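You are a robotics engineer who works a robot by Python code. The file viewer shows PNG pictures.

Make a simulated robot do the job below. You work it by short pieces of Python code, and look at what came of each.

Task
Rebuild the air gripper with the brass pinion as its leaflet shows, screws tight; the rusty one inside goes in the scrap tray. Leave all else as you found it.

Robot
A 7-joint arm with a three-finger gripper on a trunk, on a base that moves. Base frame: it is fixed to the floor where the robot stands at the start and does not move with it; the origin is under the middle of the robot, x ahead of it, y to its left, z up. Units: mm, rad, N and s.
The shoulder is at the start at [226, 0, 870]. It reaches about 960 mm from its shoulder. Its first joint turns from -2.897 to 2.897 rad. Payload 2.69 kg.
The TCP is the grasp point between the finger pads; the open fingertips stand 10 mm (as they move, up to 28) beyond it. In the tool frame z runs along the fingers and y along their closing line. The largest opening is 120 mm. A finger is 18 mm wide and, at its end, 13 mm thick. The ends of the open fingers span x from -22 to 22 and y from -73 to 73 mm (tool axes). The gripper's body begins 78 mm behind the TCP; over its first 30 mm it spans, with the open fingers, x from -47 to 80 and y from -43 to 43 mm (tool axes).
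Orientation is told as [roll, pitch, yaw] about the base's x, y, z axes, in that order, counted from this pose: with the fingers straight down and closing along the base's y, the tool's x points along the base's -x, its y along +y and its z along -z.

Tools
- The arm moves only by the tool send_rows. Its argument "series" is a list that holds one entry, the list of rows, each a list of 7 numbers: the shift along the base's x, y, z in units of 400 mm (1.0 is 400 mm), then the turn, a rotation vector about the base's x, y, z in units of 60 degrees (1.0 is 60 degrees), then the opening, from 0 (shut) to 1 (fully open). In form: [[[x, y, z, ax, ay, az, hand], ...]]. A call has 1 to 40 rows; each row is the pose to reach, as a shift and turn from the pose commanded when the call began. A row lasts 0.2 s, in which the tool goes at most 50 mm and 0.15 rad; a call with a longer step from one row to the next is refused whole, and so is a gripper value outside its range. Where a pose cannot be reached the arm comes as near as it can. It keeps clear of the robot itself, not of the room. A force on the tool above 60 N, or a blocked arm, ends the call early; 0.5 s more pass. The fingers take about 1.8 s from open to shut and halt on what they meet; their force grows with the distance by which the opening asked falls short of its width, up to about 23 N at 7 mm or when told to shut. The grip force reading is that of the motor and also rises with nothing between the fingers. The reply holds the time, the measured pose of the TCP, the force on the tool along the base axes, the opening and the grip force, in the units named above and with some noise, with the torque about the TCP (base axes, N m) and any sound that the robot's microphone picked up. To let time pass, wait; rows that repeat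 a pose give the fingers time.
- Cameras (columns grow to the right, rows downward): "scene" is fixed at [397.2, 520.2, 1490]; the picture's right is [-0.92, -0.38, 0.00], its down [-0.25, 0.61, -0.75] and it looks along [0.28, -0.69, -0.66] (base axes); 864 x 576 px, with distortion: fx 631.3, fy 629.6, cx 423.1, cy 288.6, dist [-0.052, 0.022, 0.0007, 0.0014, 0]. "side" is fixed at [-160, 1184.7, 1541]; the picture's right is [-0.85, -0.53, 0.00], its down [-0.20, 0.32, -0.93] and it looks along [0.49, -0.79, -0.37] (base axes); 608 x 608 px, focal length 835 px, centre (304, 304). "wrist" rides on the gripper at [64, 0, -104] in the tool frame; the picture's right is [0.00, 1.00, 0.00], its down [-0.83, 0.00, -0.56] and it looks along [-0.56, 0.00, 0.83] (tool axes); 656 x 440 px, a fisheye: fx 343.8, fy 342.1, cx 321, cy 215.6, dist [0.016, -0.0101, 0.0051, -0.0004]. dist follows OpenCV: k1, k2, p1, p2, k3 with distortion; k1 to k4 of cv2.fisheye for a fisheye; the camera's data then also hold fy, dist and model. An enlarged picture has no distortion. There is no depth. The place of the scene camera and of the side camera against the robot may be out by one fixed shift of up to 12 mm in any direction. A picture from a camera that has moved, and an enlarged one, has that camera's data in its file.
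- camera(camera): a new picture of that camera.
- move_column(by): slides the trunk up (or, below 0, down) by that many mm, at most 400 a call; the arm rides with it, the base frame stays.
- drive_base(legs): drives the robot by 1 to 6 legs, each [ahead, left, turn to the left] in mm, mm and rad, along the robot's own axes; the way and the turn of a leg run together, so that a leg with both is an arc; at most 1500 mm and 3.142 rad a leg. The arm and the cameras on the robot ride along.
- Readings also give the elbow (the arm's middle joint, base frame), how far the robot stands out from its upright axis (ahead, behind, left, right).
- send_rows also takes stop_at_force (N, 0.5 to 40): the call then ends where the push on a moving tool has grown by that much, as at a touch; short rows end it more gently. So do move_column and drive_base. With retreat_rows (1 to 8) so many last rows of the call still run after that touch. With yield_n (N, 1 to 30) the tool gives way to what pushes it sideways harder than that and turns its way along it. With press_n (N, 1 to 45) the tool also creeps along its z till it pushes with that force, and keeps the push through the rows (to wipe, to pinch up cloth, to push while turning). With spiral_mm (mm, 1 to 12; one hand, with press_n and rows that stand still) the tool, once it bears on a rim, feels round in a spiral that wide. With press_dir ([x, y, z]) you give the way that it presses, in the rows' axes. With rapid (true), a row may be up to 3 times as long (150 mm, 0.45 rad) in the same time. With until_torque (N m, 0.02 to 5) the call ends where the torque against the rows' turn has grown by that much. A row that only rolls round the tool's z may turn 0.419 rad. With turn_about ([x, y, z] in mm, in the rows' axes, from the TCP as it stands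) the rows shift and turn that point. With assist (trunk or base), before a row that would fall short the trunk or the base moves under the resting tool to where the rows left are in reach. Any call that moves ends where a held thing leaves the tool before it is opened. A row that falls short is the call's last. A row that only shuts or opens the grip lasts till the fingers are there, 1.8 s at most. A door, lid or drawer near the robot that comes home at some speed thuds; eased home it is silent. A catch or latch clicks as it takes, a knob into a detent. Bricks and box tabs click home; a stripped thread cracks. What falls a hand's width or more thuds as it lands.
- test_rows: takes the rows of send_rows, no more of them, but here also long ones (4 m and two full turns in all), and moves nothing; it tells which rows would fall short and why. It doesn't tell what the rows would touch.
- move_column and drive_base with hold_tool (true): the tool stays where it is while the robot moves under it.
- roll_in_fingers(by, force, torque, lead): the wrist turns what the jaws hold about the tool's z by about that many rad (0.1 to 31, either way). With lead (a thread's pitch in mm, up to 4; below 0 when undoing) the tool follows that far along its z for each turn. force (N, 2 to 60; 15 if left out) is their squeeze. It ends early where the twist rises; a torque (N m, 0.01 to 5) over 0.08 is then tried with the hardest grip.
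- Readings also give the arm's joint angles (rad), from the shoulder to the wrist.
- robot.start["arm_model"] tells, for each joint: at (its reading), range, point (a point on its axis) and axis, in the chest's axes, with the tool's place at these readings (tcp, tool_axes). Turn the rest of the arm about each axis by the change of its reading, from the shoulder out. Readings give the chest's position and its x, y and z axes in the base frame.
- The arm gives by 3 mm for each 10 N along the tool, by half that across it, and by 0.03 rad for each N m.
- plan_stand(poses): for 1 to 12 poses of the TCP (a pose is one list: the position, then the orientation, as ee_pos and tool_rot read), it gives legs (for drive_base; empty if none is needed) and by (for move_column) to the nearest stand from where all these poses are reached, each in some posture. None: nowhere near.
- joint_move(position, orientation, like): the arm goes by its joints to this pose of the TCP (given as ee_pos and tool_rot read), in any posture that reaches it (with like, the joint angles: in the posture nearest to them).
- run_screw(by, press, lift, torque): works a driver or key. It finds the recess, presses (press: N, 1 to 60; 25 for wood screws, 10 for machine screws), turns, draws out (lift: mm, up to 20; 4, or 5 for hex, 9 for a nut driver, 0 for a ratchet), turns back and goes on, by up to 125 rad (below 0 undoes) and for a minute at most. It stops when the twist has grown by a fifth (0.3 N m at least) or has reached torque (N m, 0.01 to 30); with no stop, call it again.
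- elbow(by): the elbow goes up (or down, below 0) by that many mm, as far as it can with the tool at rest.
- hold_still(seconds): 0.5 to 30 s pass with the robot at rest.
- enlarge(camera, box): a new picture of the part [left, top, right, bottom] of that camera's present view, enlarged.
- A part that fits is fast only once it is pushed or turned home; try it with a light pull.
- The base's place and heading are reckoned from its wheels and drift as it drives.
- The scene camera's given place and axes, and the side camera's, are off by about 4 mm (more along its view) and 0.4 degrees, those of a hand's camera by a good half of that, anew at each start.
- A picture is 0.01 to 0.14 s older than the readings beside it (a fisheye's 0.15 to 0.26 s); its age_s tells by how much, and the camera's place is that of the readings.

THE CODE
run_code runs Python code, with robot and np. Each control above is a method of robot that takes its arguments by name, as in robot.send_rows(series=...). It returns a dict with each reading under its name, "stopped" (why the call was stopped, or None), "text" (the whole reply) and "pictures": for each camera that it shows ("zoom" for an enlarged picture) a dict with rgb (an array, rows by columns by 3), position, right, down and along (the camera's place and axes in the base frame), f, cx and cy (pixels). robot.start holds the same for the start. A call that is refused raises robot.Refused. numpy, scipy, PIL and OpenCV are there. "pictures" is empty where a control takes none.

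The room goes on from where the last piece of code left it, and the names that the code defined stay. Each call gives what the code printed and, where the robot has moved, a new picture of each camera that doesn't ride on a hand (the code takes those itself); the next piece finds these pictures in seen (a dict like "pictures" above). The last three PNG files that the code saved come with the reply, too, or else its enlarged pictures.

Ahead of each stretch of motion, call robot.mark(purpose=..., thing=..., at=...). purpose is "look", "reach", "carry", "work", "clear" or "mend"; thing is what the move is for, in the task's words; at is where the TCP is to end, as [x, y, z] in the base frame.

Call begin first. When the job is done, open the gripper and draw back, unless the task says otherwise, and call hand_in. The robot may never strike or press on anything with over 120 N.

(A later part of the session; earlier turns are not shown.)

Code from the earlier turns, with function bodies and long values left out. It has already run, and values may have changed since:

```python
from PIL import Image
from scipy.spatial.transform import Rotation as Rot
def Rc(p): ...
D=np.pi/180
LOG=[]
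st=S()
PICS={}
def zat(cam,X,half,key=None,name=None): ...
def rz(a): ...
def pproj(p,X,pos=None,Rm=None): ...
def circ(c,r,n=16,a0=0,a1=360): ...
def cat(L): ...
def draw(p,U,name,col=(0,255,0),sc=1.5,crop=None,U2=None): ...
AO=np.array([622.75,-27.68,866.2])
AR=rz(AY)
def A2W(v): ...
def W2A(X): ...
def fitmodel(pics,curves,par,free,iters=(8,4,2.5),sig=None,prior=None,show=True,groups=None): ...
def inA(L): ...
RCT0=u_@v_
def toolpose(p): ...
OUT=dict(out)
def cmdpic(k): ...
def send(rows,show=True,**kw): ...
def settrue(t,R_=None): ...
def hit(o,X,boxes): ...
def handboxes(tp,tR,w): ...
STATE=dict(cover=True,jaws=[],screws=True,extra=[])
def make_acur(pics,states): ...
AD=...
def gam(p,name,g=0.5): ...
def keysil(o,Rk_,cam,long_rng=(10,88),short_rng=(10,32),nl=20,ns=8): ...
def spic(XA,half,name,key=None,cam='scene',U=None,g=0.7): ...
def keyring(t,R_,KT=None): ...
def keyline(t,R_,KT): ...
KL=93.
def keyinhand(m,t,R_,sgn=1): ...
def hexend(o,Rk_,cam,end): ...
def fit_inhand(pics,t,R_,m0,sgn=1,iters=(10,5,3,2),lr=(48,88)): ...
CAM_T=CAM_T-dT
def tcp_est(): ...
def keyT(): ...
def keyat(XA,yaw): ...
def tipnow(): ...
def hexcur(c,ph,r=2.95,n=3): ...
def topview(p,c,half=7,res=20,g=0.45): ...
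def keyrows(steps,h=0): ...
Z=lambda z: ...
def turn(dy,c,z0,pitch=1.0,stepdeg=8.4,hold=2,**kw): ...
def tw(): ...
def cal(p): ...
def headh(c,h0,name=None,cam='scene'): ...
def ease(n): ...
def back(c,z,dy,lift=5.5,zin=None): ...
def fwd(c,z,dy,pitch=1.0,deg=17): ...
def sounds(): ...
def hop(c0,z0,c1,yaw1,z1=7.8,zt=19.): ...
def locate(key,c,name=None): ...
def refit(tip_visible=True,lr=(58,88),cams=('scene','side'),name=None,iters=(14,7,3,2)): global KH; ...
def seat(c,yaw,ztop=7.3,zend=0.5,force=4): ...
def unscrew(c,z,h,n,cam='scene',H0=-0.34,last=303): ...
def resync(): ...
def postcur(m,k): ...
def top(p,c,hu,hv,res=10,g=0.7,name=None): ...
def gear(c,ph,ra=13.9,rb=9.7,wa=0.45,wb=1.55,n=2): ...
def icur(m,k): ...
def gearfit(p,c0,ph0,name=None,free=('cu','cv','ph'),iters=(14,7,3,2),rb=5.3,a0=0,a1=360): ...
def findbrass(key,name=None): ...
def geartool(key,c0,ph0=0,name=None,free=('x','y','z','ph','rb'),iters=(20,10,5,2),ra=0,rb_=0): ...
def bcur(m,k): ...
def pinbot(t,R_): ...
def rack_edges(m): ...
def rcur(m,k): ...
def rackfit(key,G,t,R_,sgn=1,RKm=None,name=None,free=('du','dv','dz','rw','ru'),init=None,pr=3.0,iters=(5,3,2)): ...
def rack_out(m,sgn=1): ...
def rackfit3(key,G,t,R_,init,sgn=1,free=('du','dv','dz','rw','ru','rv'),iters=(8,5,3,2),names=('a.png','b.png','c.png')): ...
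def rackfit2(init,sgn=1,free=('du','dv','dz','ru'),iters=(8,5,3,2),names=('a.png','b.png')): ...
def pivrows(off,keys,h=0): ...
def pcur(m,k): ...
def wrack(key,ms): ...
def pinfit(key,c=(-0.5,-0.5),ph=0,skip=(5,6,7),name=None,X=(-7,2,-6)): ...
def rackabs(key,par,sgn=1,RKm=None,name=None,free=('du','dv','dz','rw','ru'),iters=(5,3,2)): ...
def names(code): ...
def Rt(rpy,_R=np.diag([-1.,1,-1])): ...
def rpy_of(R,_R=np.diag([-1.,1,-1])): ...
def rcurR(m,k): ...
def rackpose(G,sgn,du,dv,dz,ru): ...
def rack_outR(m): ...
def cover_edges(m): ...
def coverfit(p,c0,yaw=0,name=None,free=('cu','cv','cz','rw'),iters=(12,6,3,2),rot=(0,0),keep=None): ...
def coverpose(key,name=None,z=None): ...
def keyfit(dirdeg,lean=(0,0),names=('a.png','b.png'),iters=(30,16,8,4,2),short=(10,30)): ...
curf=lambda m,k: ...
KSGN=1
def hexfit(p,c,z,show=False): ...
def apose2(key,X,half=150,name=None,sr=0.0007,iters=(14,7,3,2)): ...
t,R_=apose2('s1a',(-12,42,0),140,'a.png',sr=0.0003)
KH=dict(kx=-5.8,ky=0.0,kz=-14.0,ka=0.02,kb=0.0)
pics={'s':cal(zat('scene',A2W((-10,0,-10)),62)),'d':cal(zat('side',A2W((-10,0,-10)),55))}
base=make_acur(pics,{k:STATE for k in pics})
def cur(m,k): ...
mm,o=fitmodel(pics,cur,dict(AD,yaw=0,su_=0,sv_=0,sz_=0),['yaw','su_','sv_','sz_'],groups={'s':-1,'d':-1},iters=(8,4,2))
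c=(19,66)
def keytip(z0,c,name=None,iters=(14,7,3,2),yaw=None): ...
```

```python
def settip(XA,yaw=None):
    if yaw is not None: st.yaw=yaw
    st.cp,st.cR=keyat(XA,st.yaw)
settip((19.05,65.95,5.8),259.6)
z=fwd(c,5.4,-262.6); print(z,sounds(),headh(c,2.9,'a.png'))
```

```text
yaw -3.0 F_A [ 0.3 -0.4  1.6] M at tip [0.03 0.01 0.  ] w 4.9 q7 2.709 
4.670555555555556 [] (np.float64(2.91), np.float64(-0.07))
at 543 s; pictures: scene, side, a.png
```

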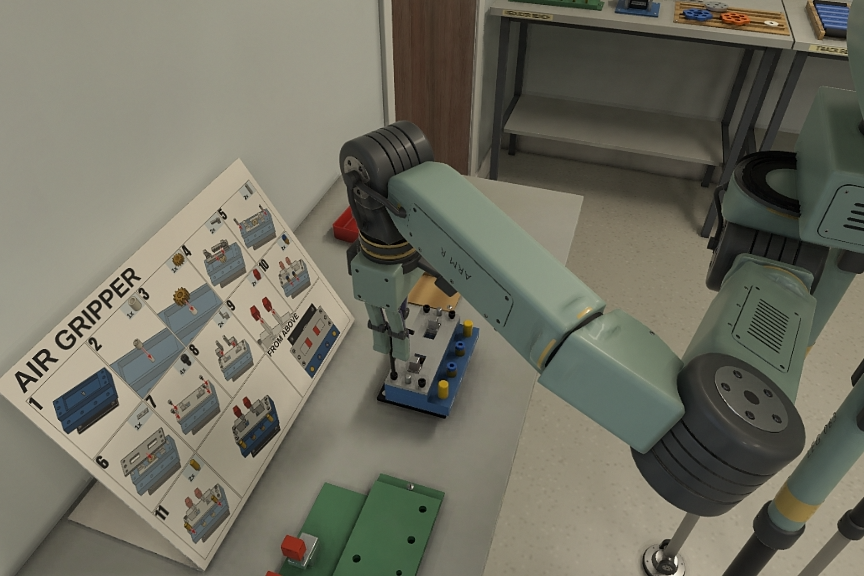

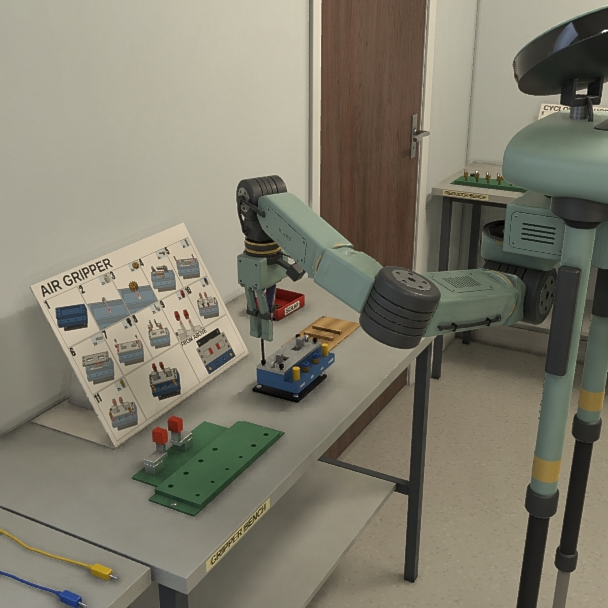

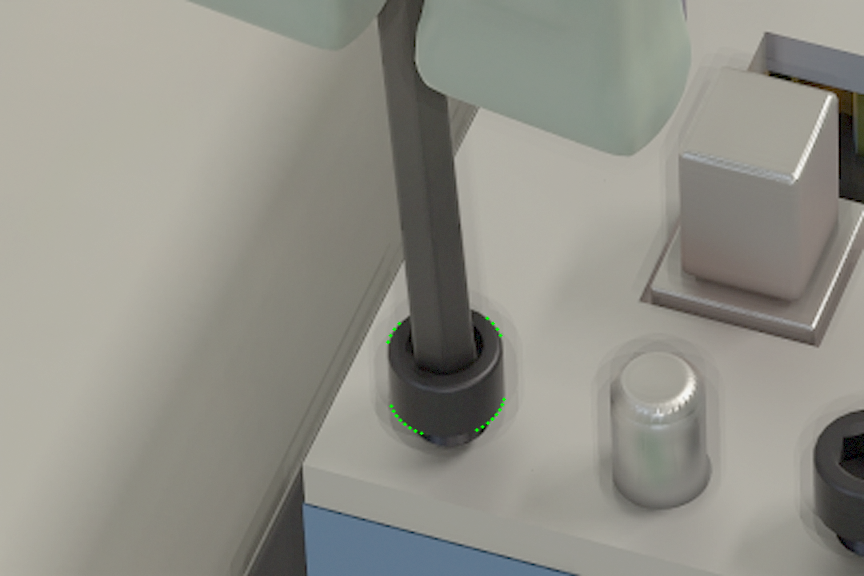

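```python
def runin(c,z,h,H0,nmax=4,cam='scene'):
    """fast strokes while at least a whole one is left"""
    for i in range(nmax):
        if h-H0<1.15: break
        back(c,z,303,lift=5.3)
        if np.linalg.norm(st.r['mean force'])>5: print('not seated'); return z,h,False
        z=fwd(c,z,-303); s_=sounds(); hn,du=headh(c,h-0.83,'a.png',cam); print('stroke',i,'head',round(hn-H0,2),'du',du,s_)
        sank=h-hn; h=hn
        if sank<0.55 or np.linalg.norm(st.F)>6 or s_: return z,h,False
    return z,h,True
z,h,ok=runin(c,z+0.6,2.91,-0.34); print(z,h,ok)
```

```text
yaw 300.0 F_A [-0.4  0.3  6.5] M at tip [-0.01 -0.03  0.  ] w 4.9 q7 -2.494 
not seated
5.270555555555555 2.91 False
at 548 s; pictures: scene, side
```

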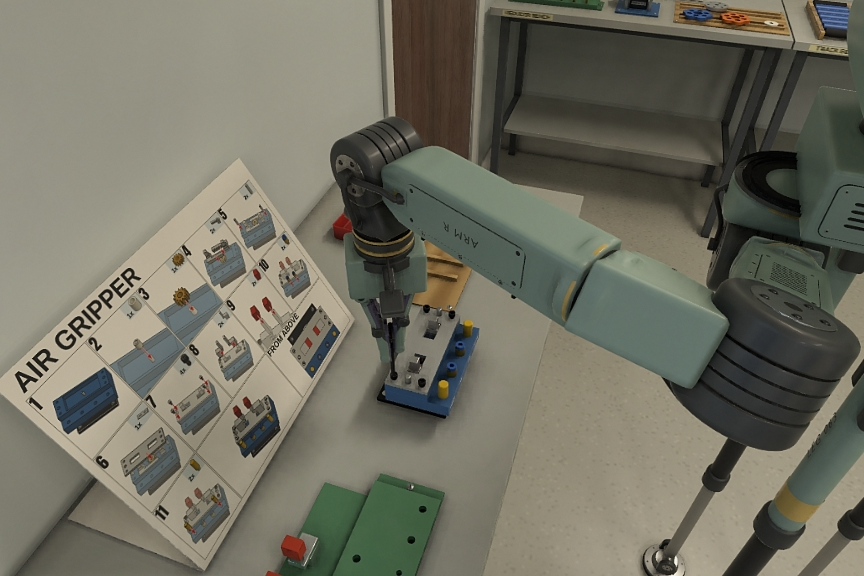

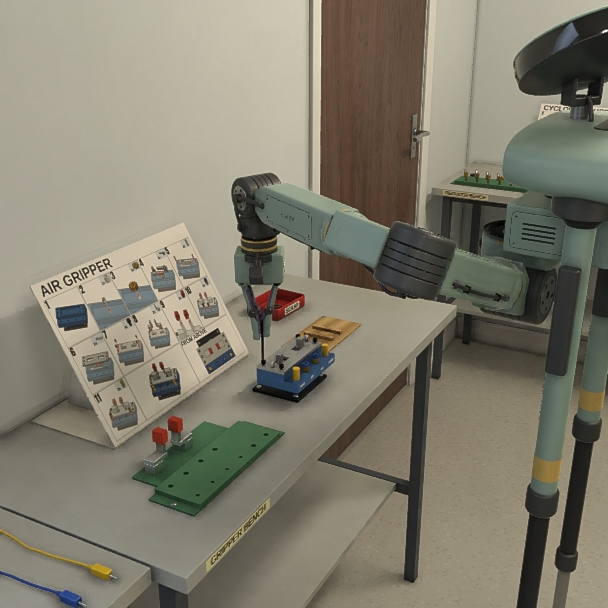

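```python
tp=keytip(7.5,c,'a.png'); print(headh(c,2.9,'b.png'))
p=cal(zat('side',A2W((19,66,10)),14)); gam(p,'c.png',0.5)
```

```text
tip by fixed cameras [18.84 68.63 11.42]
(np.float64(2.86), np.float64(-0.06))
at 548 s; pictures: a.png, b.png, c.png
```

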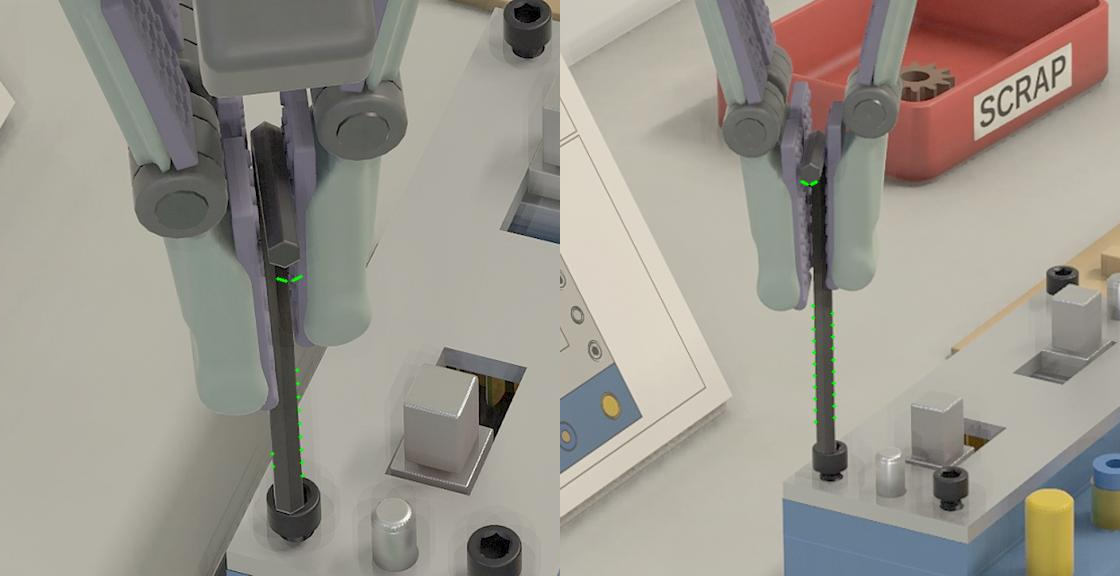

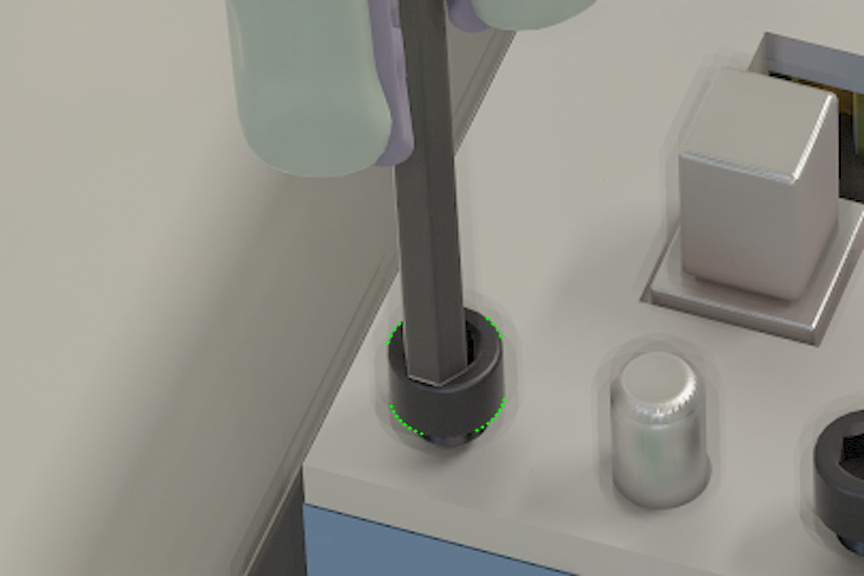

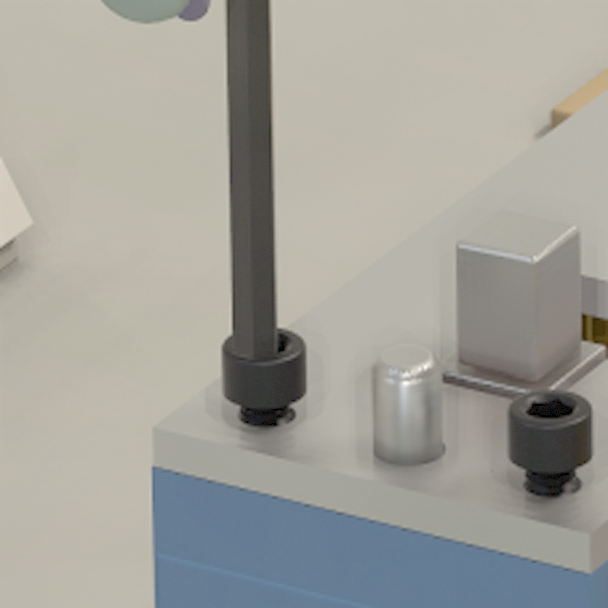

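```python
cmd_=(st.cp.copy(),st.cR.copy()); print('cmd',W2A(st.cp).round(2),(rpy_of(st.cR)/D).round(2),'read',W2A(st.p),(rpy_of(st.R)/D).round(2))
st.cp=st.cp+(0,0,2.0)
t,R_=apose2('s1b',(-12,42,0),150,'a.png',sr=0.002)
settrue(t,R_); KH_old=dict(KH)
refit(name='b.png',iters=(16,8,4,2))
```

```text
cmd [17.18 70.19 82.84] [ -0.7   -0.74 -60.  ] read [19.39753214 73.40687057 88.1       ] [ -0.69  -0.63 -59.99]
s1b n 168 / 172 med px 0.3 corr [ 2.0047e+00  1.5149e+00  3.0750e+00  6.9000e-03 -4.6000e-03  1.2000e-03]
TRUE [18.71 71.12 88.03] [ -1.09  -0.72 -59.99]
   key corner [ -4.97  -0.8  -14.03] angle 1.86 -0.75 tip [-1.94  0.41 78.91] moved [ 1.61 -0.3   1.29] tipA [19.04 68.02  9.16]
at 548 s; pictures: a.png, b.png
```

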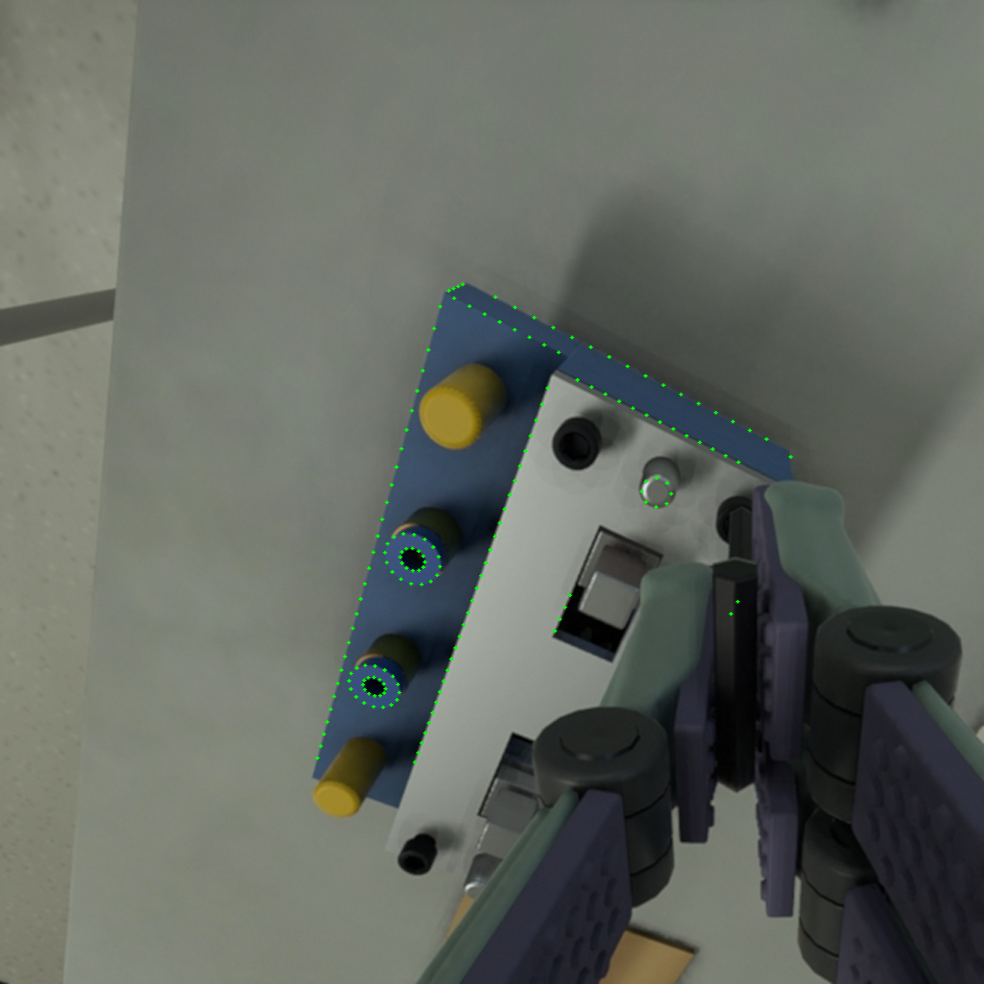

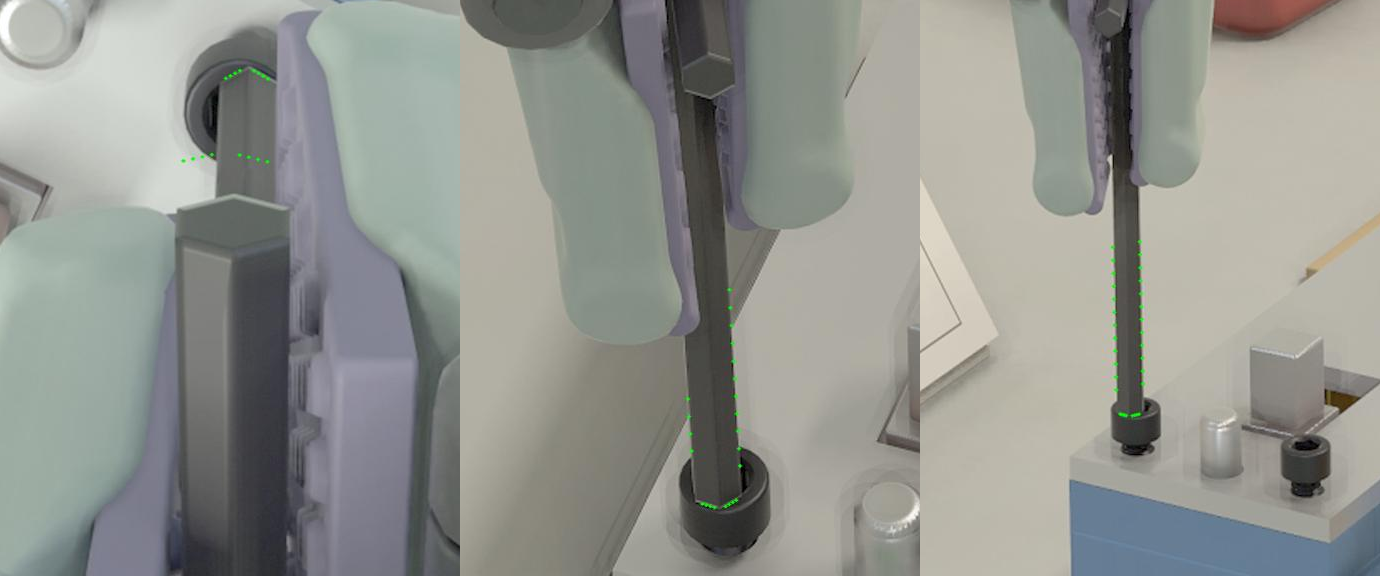

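```python
def refit2(name=None,iters=(10,5,3,2),tip_visible=True,lr=(55,86),cams=('scene','side'),short_in=('scene','side')):
    """key in the hand and a shift of the hand, from wrist, scene and side"""
    global KH
    t,R_=st.cp.copy(),st.cR; tipw=t+R_@keyT()[0]
    pk=dict(zat('wrist',t+R_@np.array([8*KSGN,0,20]),50)); pk.pop('w',None); pk['position']=t+R_@CAM_T; pk['right'],pk['down'],pk['along']=(R_@RCT0).T
    pics={'w':pk}
    for cam in cams: pics[cam]=cal(zat(cam,tipw+[0,0,45],36 if cam=='scene' else 40))
    m0=dict(KH,hx=0.,hy=0.,hz=0.); o0,Rk0=keyinhand(m0,t,R_,KSGN); V={}
    def raw(m,k):
        o,Rk_=keyinhand(m,t+(0 if k=='w' else np.array([m['hx'],m['hy'],m['hz']])),R_,KSGN); camk=o+Rk_@(Rk0.T@(pics[k]['position']-o0))
        if k=='w': L_=[hexend(o,Rk_,camk,'short'),keysil(o,Rk_,camk,nl=0,short_rng=(24,32),ns=3)]
        else:
            L_=[keysil(o,Rk_,camk,long_rng=lr,ns=0,nl=12)]
            if k in short_in: L_.append(hexend(o,Rk_,camk,'short'))
        if tip_visible: L_.append(hexend(o,Rk_,camk,'tip'))
        return cat(L_)
    for k in pics: V[k]=~hit(pics[k]['position'],raw(m0,k)[0],handboxes(t,R_,5.2)) if k!='w' else np.ones(len(raw(m0,k)[0]),bool)
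    m,out=fitmodel(pics,lambda m,k:tuple(a_[V[k]] for a_ in raw(m,k)),m0,['kx','ky','kz','ka','kb','hx','hy','hz'],iters=iters,groups={k:-1 for k in pics},prior={'ky':(0,.15),'kb':(0,.005),'hx':(0,.4),'hy':(0,.4),'hz':(0,.25)},show=True)
    old=keyT()[0]; KH={k:m[k] for k in('kx','ky','kz','ka','kb')}; st.cp=t+np.array([m['hx'],m['hy'],m['hz']])
    print('   angle',round(m['ka']/D,2),round(m['kb']/D,2),'tip',keyT()[0].round(2),'moved',(keyT()[0]-old).round(2),'tipA',tipnow().round(2))
    if name:
        ims=[]
        for k in out:
            q=dict(out[k]); q['rgb']=255*(np.asarray(q['rgb'])/255.)**0.5; draw(q,q['U'],'tmp.jpg',sc=1); im=np.asarray(Image.open('tmp.jpg')); H_,W_=im.shape[:2]; ims.append(im[H_//2-288:H_//2+288,W_//2-230:W_//2+230])
        Image.fromarray(np.hstack(ims)).save(name)
settrue(t,st.R.copy())
KH=dict(kx=-7.0,ky=0.0,kz=-14.0,ka=3.2*D,kb=-0.3*D)
refit2('a.png',iters=(20,10,5,2))
```

```text
w n 22 / 22 med px 0.33 corr 
scene n 31 / 31 med px 0.37 corr 
side n 39 / 40 med px 0.25 corr 
{'kx': -6.906, 'ky': -0.36, 'kz': -13.427, 'ka': 0.053, 'kb': -0.01, 'hx': -0.313, 'hy': -0.74, 'hz': -0.173}
   angle 3.02 -0.58 tip [-2.01  0.58 79.44] moved [-0.2   0.09  0.59] tipA [19.3  67.65  8.44]
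at 548 s; pictures: a.png
```

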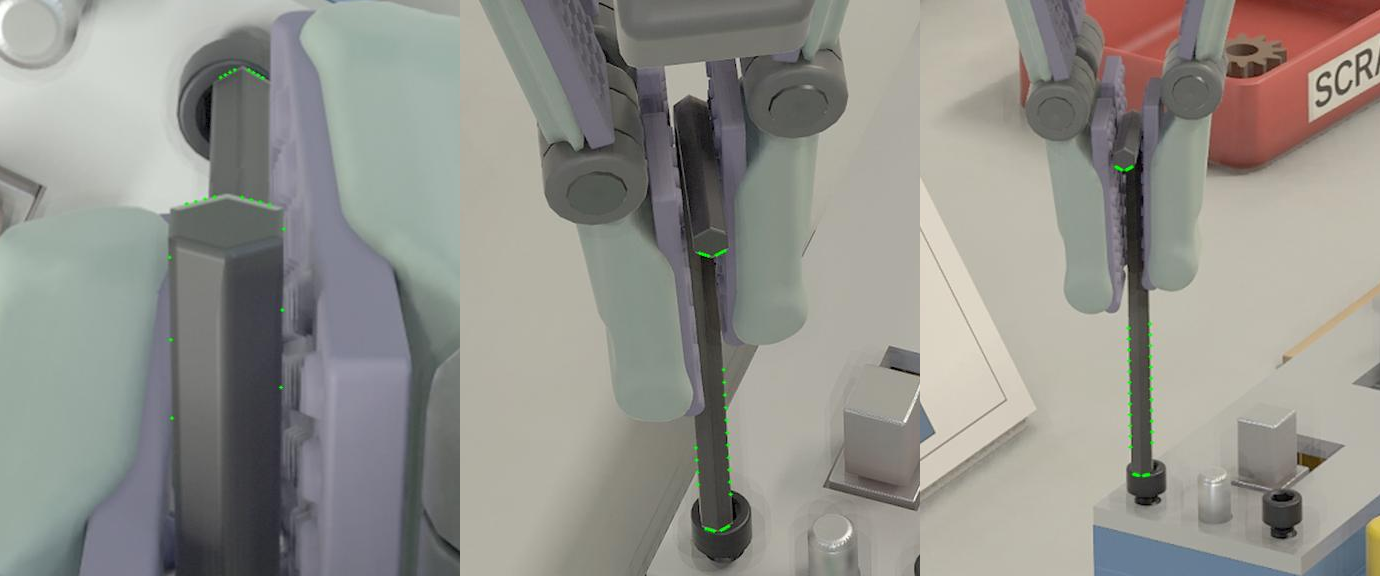

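```python
st.cp=st.cp-np.array((0,0,3.4)); st.cR=cmd_[1]; st.yaw=300.
robot.mark(purpose='mend',thing='cover screw 1',at=[float(x) for x in keyat((19,66,5.3),300)[0]])
tp=tipnow(); print(tp)
rows=keyrows([((tp[0],tp[1],9.0),300),((19.1,66.6,10.4),300),((19,66,10.4),300)]); send(rows+[rows[-1]]*3,show=False); tw()
cR_=st.cR.copy()
t,R_=apose2('s1c',(-12,42,0),150,sr=0.001); settrue(t,st.R.copy())
refit2('a.png')
```

```text
[19.34752389 67.50198463  5.04793489]
   yaw 300.0 F_A [-0.   0.6 -0.4] M at tip [-0.05  0.04 -0.  ] w 4.9 q7 -2.48 
s1c n 181 / 184 med px 0.28 corr [ 0.3709  1.1164 -0.0765  0.0047 -0.0025  0.0012]
TRUE [16.58 72.37 89.68] [ -0.89  -2.92 -59.95]
w n 22 / 22 med px 0.16 corr 
scene n 29 / 29 med px 0.31 corr 
side n 39 / 40 med px 0.39 corr 
{'kx': -6.839, 'ky': -0.397, 'kz': -13.738, 'ka': 0.054, 'kb': -0.012, 'hx': -0.131, 'hy': -0.493, 'hz': -0.297}
   angle 3.09 -0.7 tip [-1.83  0.73 79.12] moved [ 0.18  0.15 -0.32] tipA [18.77 66.68 10.44]
at 549 s; pictures: scene, side, a.png
```

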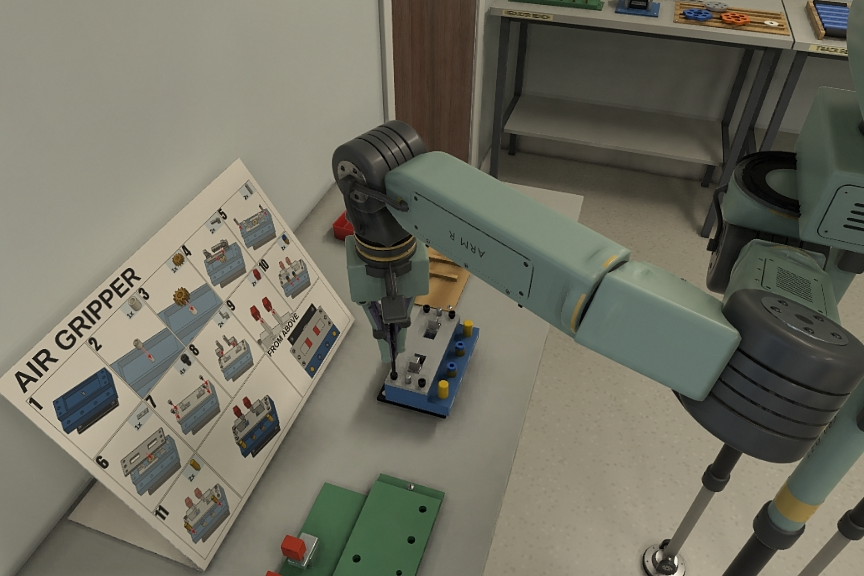

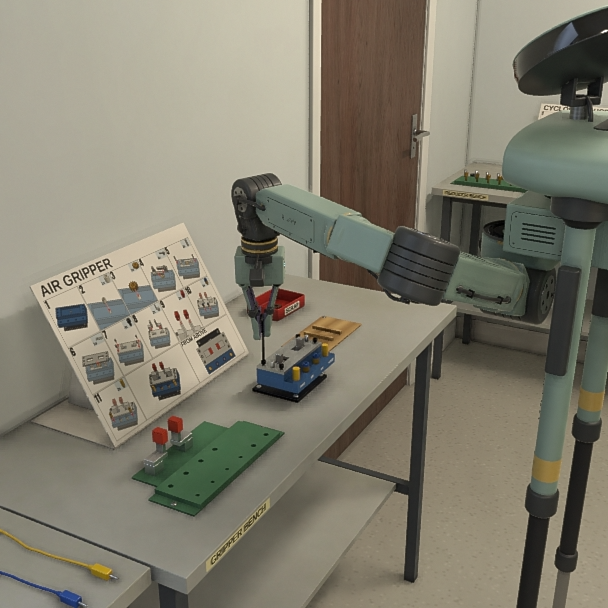

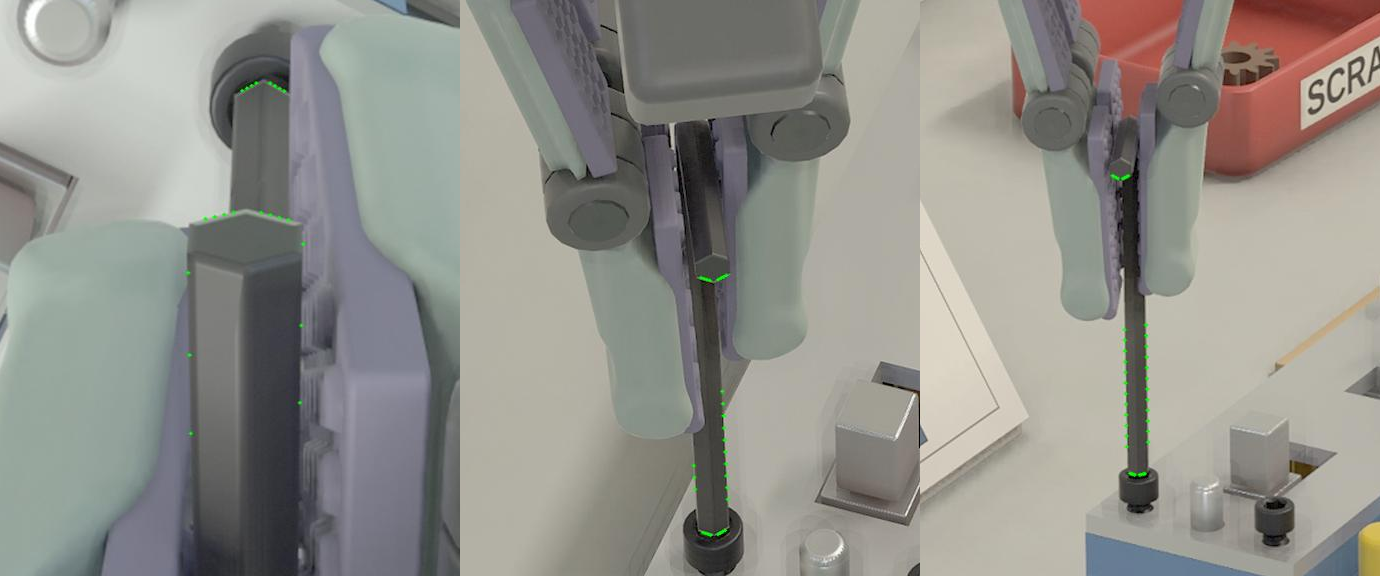

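```python
def tipvs(c,h,name=None,yaw_hex=None):
    """offset of the tip from the head's axis, from the wrist view alone (the tip's height is taken as known)"""
    t,R_=st.cp,st.cR; tipw=t+R_@keyT()[0]
    pk=dict(zat('wrist',tipw,22)); pk.pop('w',None); pk['position']=t+R_@CAM_T; pk['right'],pk['down'],pk['along']=(R_@RCT0).T
    a0=st.yaw+180-3.6
    def cur(m,k):
        cc=np.array([c[0]+m['u'],c[1]+m['v'],h]); return inA([circ(cc+(0,0,0.25),4.95,10,a0-35,a0+60),circ(cc+(0,0,5.6),4.9,6,a0+95,a0+135)])
    m,o=fitmodel({'k':pk},cur,dict(u=0,v=0),['u','v'],iters=(22,10,5,3),groups={'k':-1},show=False)
    if name:
        q=dict(o['k']); q['rgb']=255*(np.asarray(q['rgb'])/255.)**0.5; o_,Rk_=keyinhand(KH,t,R_,KSGN)
        draw(q,q['U'],name,U2=pproj(q,np.vstack([hexend(o_,Rk_,pk['position'],'tip')[0],inA([circ((c[0],c[1],h+5.8),4.7,30)])[0]])),sc=1.4)
    r_=tipnow()-[m['u'],m['v'],0]; print('   head seen at',round(m['u'],2),round(m['v'],2),'tip then',r_.round(2)); return r_
tipvs(c,2.9+0.1,'a.png')
```

```text
head seen at 0.23 0.2 tip then [18.54 66.48 10.44]
at 549 s; pictures: a.png
```

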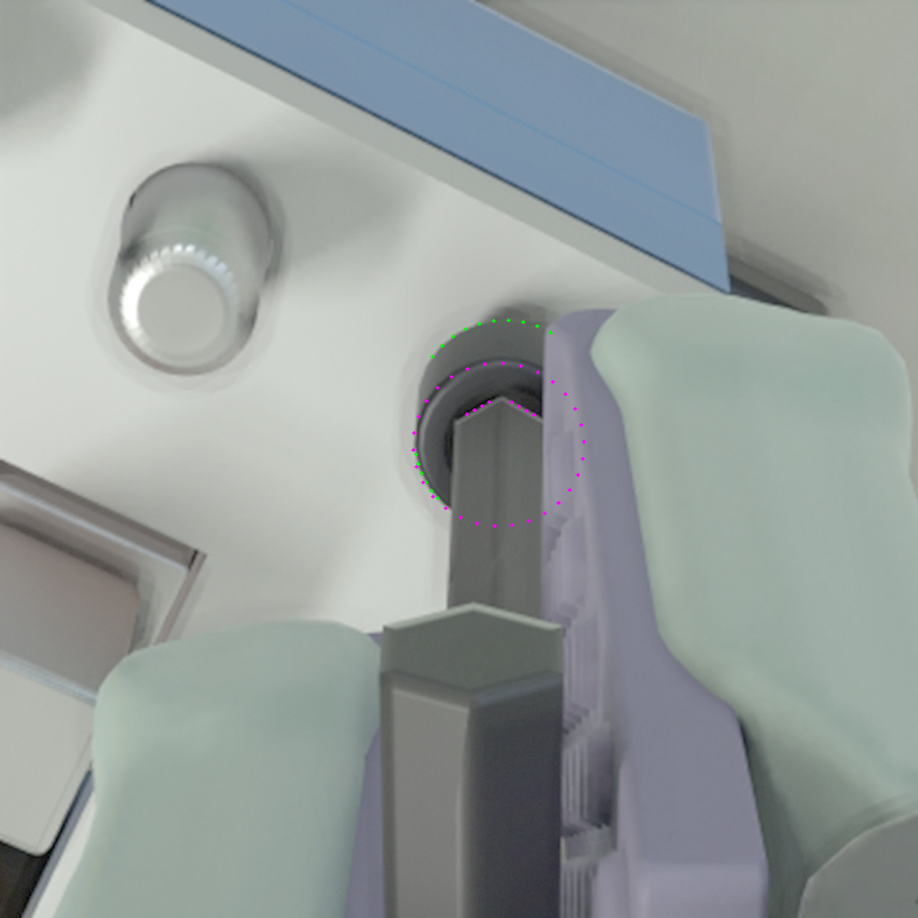

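```python
settip((18.7,66.45,10.45),300)
robot.mark(purpose='work',thing='cover screw 1',at=[float(x) for x in keyat((19,66,2.2),300)[0]])
seat(c,300,ztop=9.9,zend=3.6,force=3)
print(tipnow(),W2A(st.p))
p=cal(zat('scene',A2W((19,66,10)),16)); gam(p,'b.png',0.5)
```

```text
yaw 300 F_A [0.3 0.4 2.7] M at tip [-0.01  0.    0.01] w 4.9 q7 -2.482 
[19.  66.   3.9] [17.13346592 74.05030213 84.3       ]
at 551 s; pictures: scene, side, b.png
```

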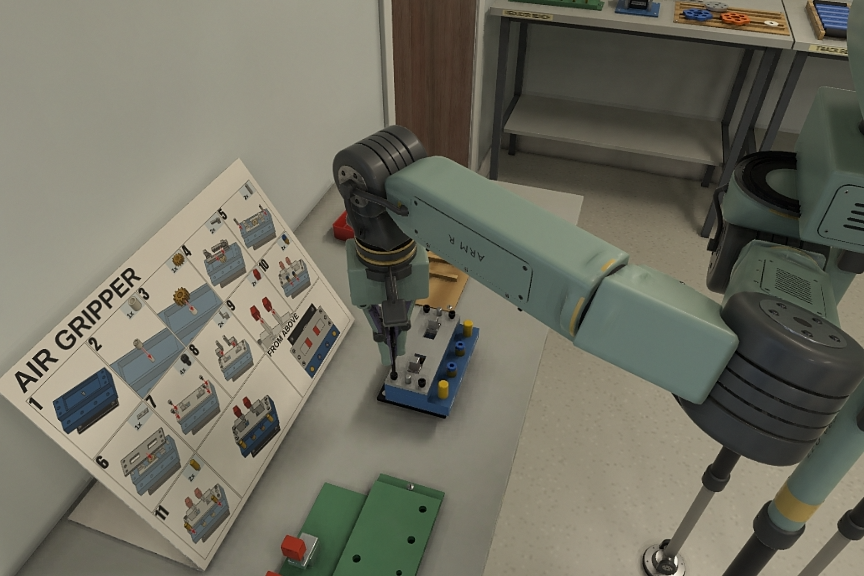

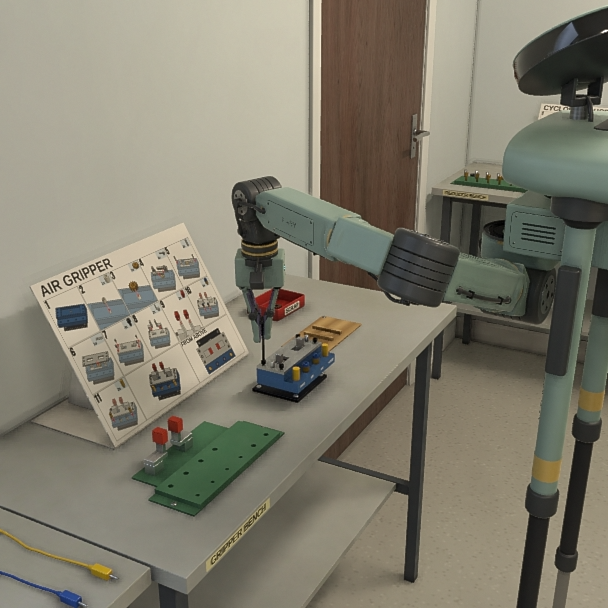

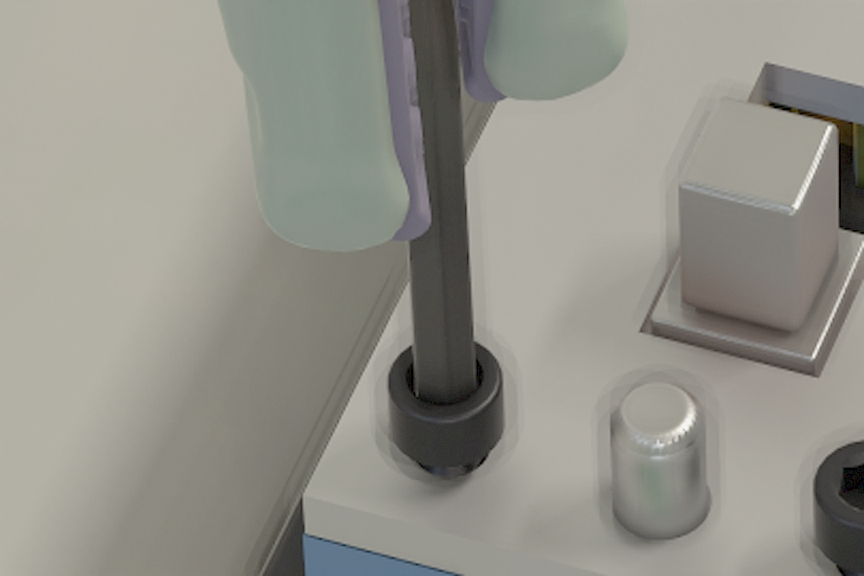

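```python
def keyslip():
    """shift (mm, along the tool's x) of the short arm's end against the model"""
    t,R_=st.cp,st.cR
    pk=dict(zat('wrist',t+R_@np.array([25,0,-14]),30)); pk.pop('w',None); Rcam=Rc(pk)@pk['tR']@R_.T
    pk['position']=t+R_@CAM_T; pk['right'],pk['down'],pk['along']=(R_@RCT0).T
    def cur(m,k):
        o,Rk_=keyinhand(dict(KH,kx=KH['kx']+m['dx'],ky=KH['ky']+m['dy']),t,R_,KSGN); return hexend(o,Rk_,pk['position'],'short')
    m,o=fitmodel({'k':pk},cur,dict(dx=0,dy=0),['dx','dy'],iters=(30,12,4),groups={'k':-1},show=False,prior={'dy':(0,0.1)})
    return round(float(m['dx']),2)
print(keyslip())
def runin(c,z,h,H0,nmax=4,cam='scene',first_back=True):
    """fast strokes while at least a whole one is left"""
    for i in range(nmax):
        if h-H0<1.15: break
        if first_back or i>0:
            back(c,z,303,lift=5.3)
            if np.linalg.norm(st.r['mean force'])>4: print('not seated'); return z,h,False
        z=fwd(c,z,-303); s_=sounds(); hn,du=headh(c,h-0.83,'a.png',cam); sl=keyslip(); print('stroke',i,'head',round(hn-H0,2),'du',du,'slip',sl,s_)
        sank=h-hn; h=hn
        if sank<0.55 or np.linalg.norm(st.F)>6 or s_ or abs(sl)>0.35: return z,h,False
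    return z,h,True
z,h,ok=runin(c,5.4,2.9,-0.34,first_back=False); print(z,h,ok)
```

```text
0.09
   yaw -3 F_A [ 0.4  0.1 -0.8] M at tip [-0.02  0.06  0.02] w 4.9 q7 2.709 
stroke 0 head 2.43 du -0.07 slip -0.06 []
   yaw 300 F_A [ 0.5 -0.1 -0.1] M at tip [-0.06  0.   -0.  ] w 4.9 q7 -2.491 
   yaw -3 F_A [ 0.4 -0.6  2.1] M at tip [ 0.03 -0.03 -0.01] w 4.9 q7 2.7 
stroke 1 head 1.59 du -0.06 slip -0.08 []
   yaw 300 F_A [0.4 0.1 0.2] M at tip [ 0.01  0.01 -0.  ] w 4.9 q7 -2.48 
   yaw -3 F_A [-0.2  0.   0.2] M at tip [ 0.03 -0.    0.04] w 4.9 q7 2.695 
stroke 2 head 0.74 du -0.06 slip 0.38 []
2.875 0.4 False
at 574 s; pictures: scene, side, a.png
```

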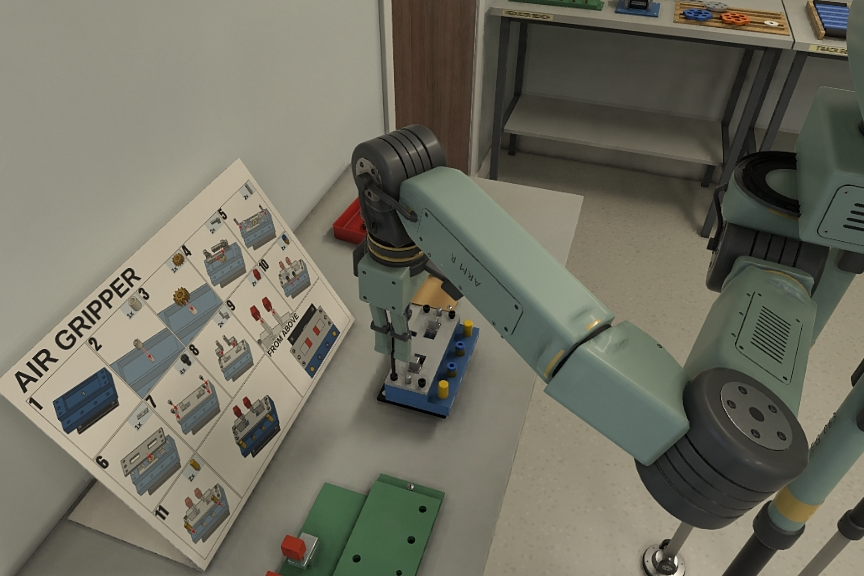

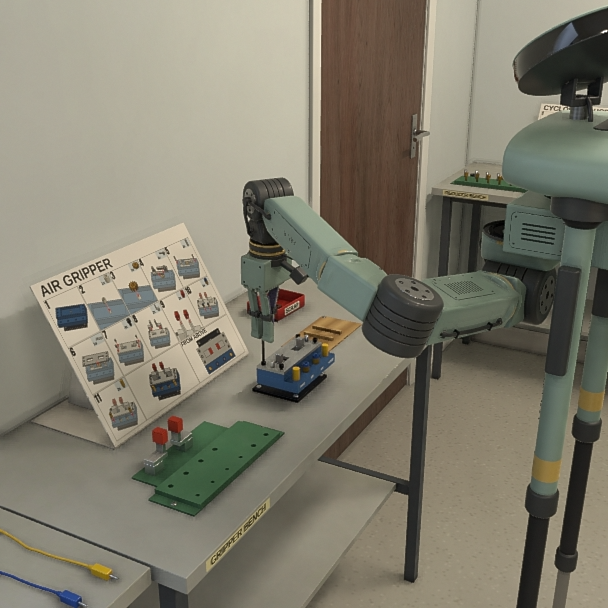

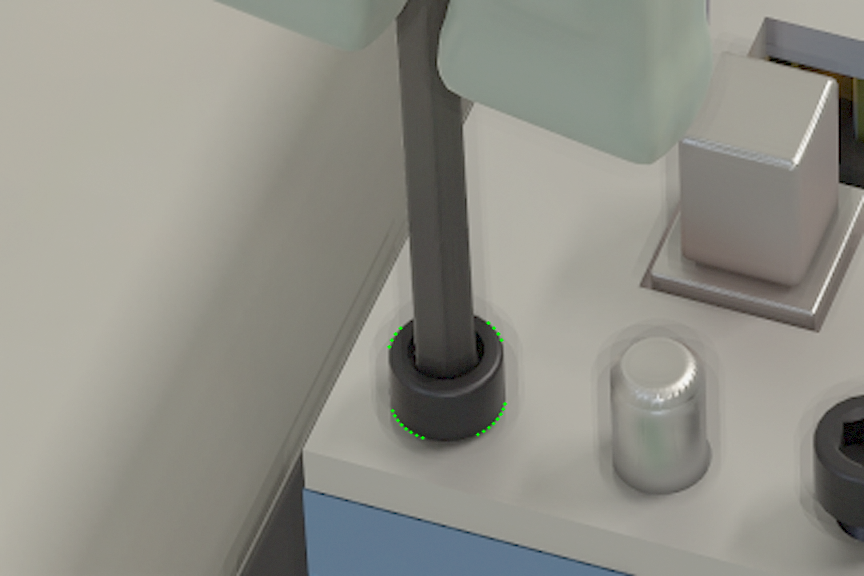

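```python
def applyslip(sl):
    global KH
    dl=-sl/49.; KH=dict(KH,kx=KH['kx']-36*dl,ka=KH['ka']+dl)
def snug(c,z,dy,tq=0.2,deg=4.0):
    y0=st.yaw; rows=turn(dy,c,z,stepdeg=deg)[:40]; cp0,cR0=st.cp.copy(),st.cR.copy()
    r=send(rows,show=False,until_torque=tq)
    if r['stopped']: 
        st.yaw=y0+dy/2; y=rpy_of(st.R@keyT()[1])[2]/D; st.yaw=y+360*round((st.yaw-y)/360)
        z=z+(st.yaw-y0)/360; settip(np.r_[c[:2],z])
    else: st.yaw=y0+dy; z=z+dy/360
    tw(); print('   ',sounds()); return z
applyslip(0.38); print(keyslip(),keyT()[0])
back(c,z,303,lift=5.3)
if np.linalg.norm(st.r['mean force'])<4:
    z=fwd(c,z,-190); print(headh(c,-0.1),keyslip())
    z=snug(c,z,-122); print(headh(c,-0.3,'a.png'),keyslip())
```

```text
-0.0 [-2.27437936  0.73221156 79.15660707]
   yaw 300 F_A [-0.3  0.4 -0.3] M at tip [ 0.03 -0.02  0.01] w 4.9 q7 -2.494 
   yaw 110 F_A [0.6 0.1 0.3] M at tip [-0.02  0.03  0.03] w 4.9 q7 0.712 
(np.float64(-0.12), np.float64(-0.06)) 0.35
   yaw -12 F_A [-0.1  1.3  0.9] M at tip [ 0.13 -0.02  0.15] w 4.9 q7 2.857 
    []
(np.float64(-0.36), np.float64(-0.07)) 0.62
at 589 s; pictures: scene, side, a.png
```

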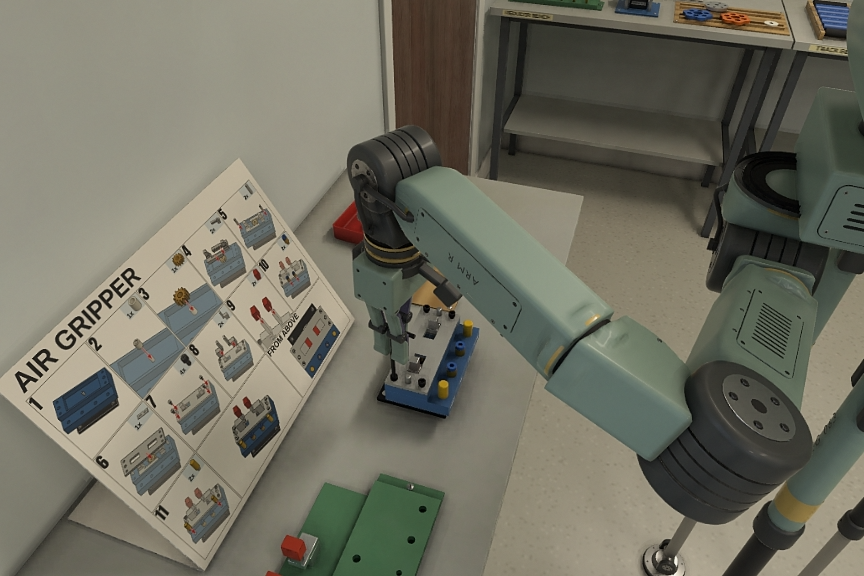

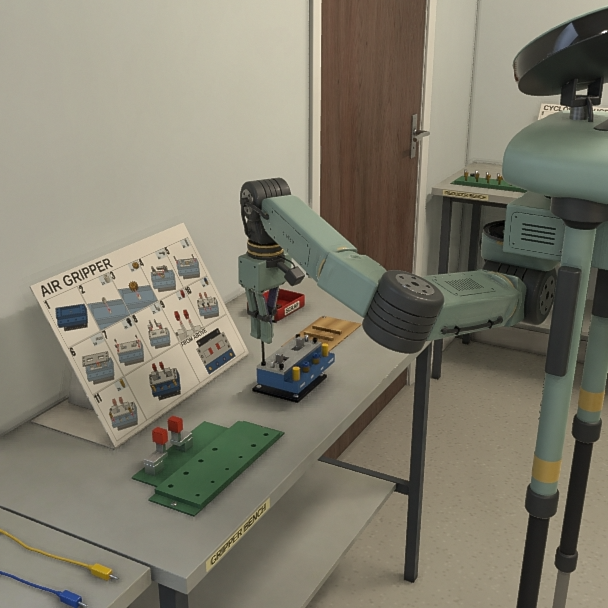

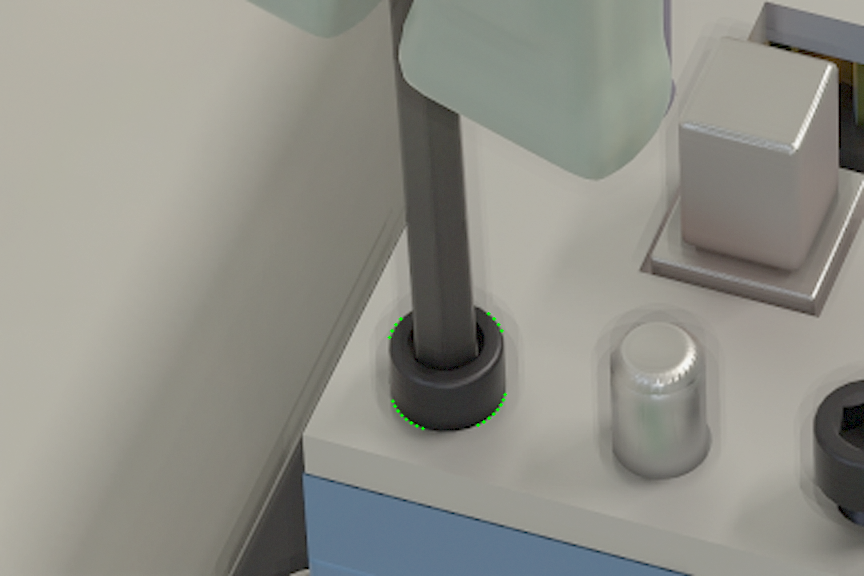

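```python
def keytwist(name=None):
    t,R_=st.cp,st.cR
    pk=dict(zat('wrist',t+R_@np.array([15,0,-14]),45)); pk.pop('w',None)
    pk['position']=t+R_@CAM_T; pk['right'],pk['down'],pk['along']=(R_@RCT0).T
    def cur(m,k):
        o,Rk_=keyinhand(dict(KH,kx=KH['kx']+m['dx'],ky=KH['ky']+m['dy']),t,R_,KSGN); Rk_=Rk_@rz(m['tw']*D)
        return cat([hexend(o,Rk_,pk['position'],'short'),keysil(o,Rk_,pk['position'],nl=0,short_rng=(8,32),ns=8)])
    m,o=fitmodel({'k':pk},cur,dict(dx=0,dy=0,tw=0),['dx','dy','tw'],iters=(24,12,4,2),groups={'k':-1},show=False)
    if name: q=dict(o['k']); q['rgb']=255*(np.asarray(q['rgb'])/255.)**0.5; draw(q,q['U'],name,sc=1.2)
    return {k:round(float(v),2) for k,v in m.items()}
print(keytwist('a.png'), rpy_of(st.R@keyT()[1])/D, st.r['text'])
```

```text
{'dx': 0.61, 'dy': 0.64, 'tw': -2.56} [  0.40960332   0.1771683  -11.45631805] time_s: 589.4
ee_pos: [633.9, 42.5, 947.4]
tool_rot: [-0.005, -0.043, -0.2]
force: [-0.2, 1.3, 0.9]
moment: [0.23, 0.0, 0.16]
gripper_width: 4.9
grip_force: 21.2
joint angles: [-1.517, 1.73, 1.264, 1.948, 1.311, 1.751, 2.857]
elbow: [298.8, 178.5, 1093.5]
joints allow a turn about the tool's z of: [0.175, -1.92]
trunk travel left (down, up): [-603.0, 10.0]
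robot x, y, heading: [19.8, -171.7, -0.004]
stands out: [658.0, 306.0, 420.0, 306.0]
chest position: [146.4, -171.1, 1027.4]
chest axes: [[1.0, -0.0028, 0.0], [0.0028, 1.0, -0.0001], [0.0, 0.0001, 1.0]]
at 589 s; pictures: a.png
```

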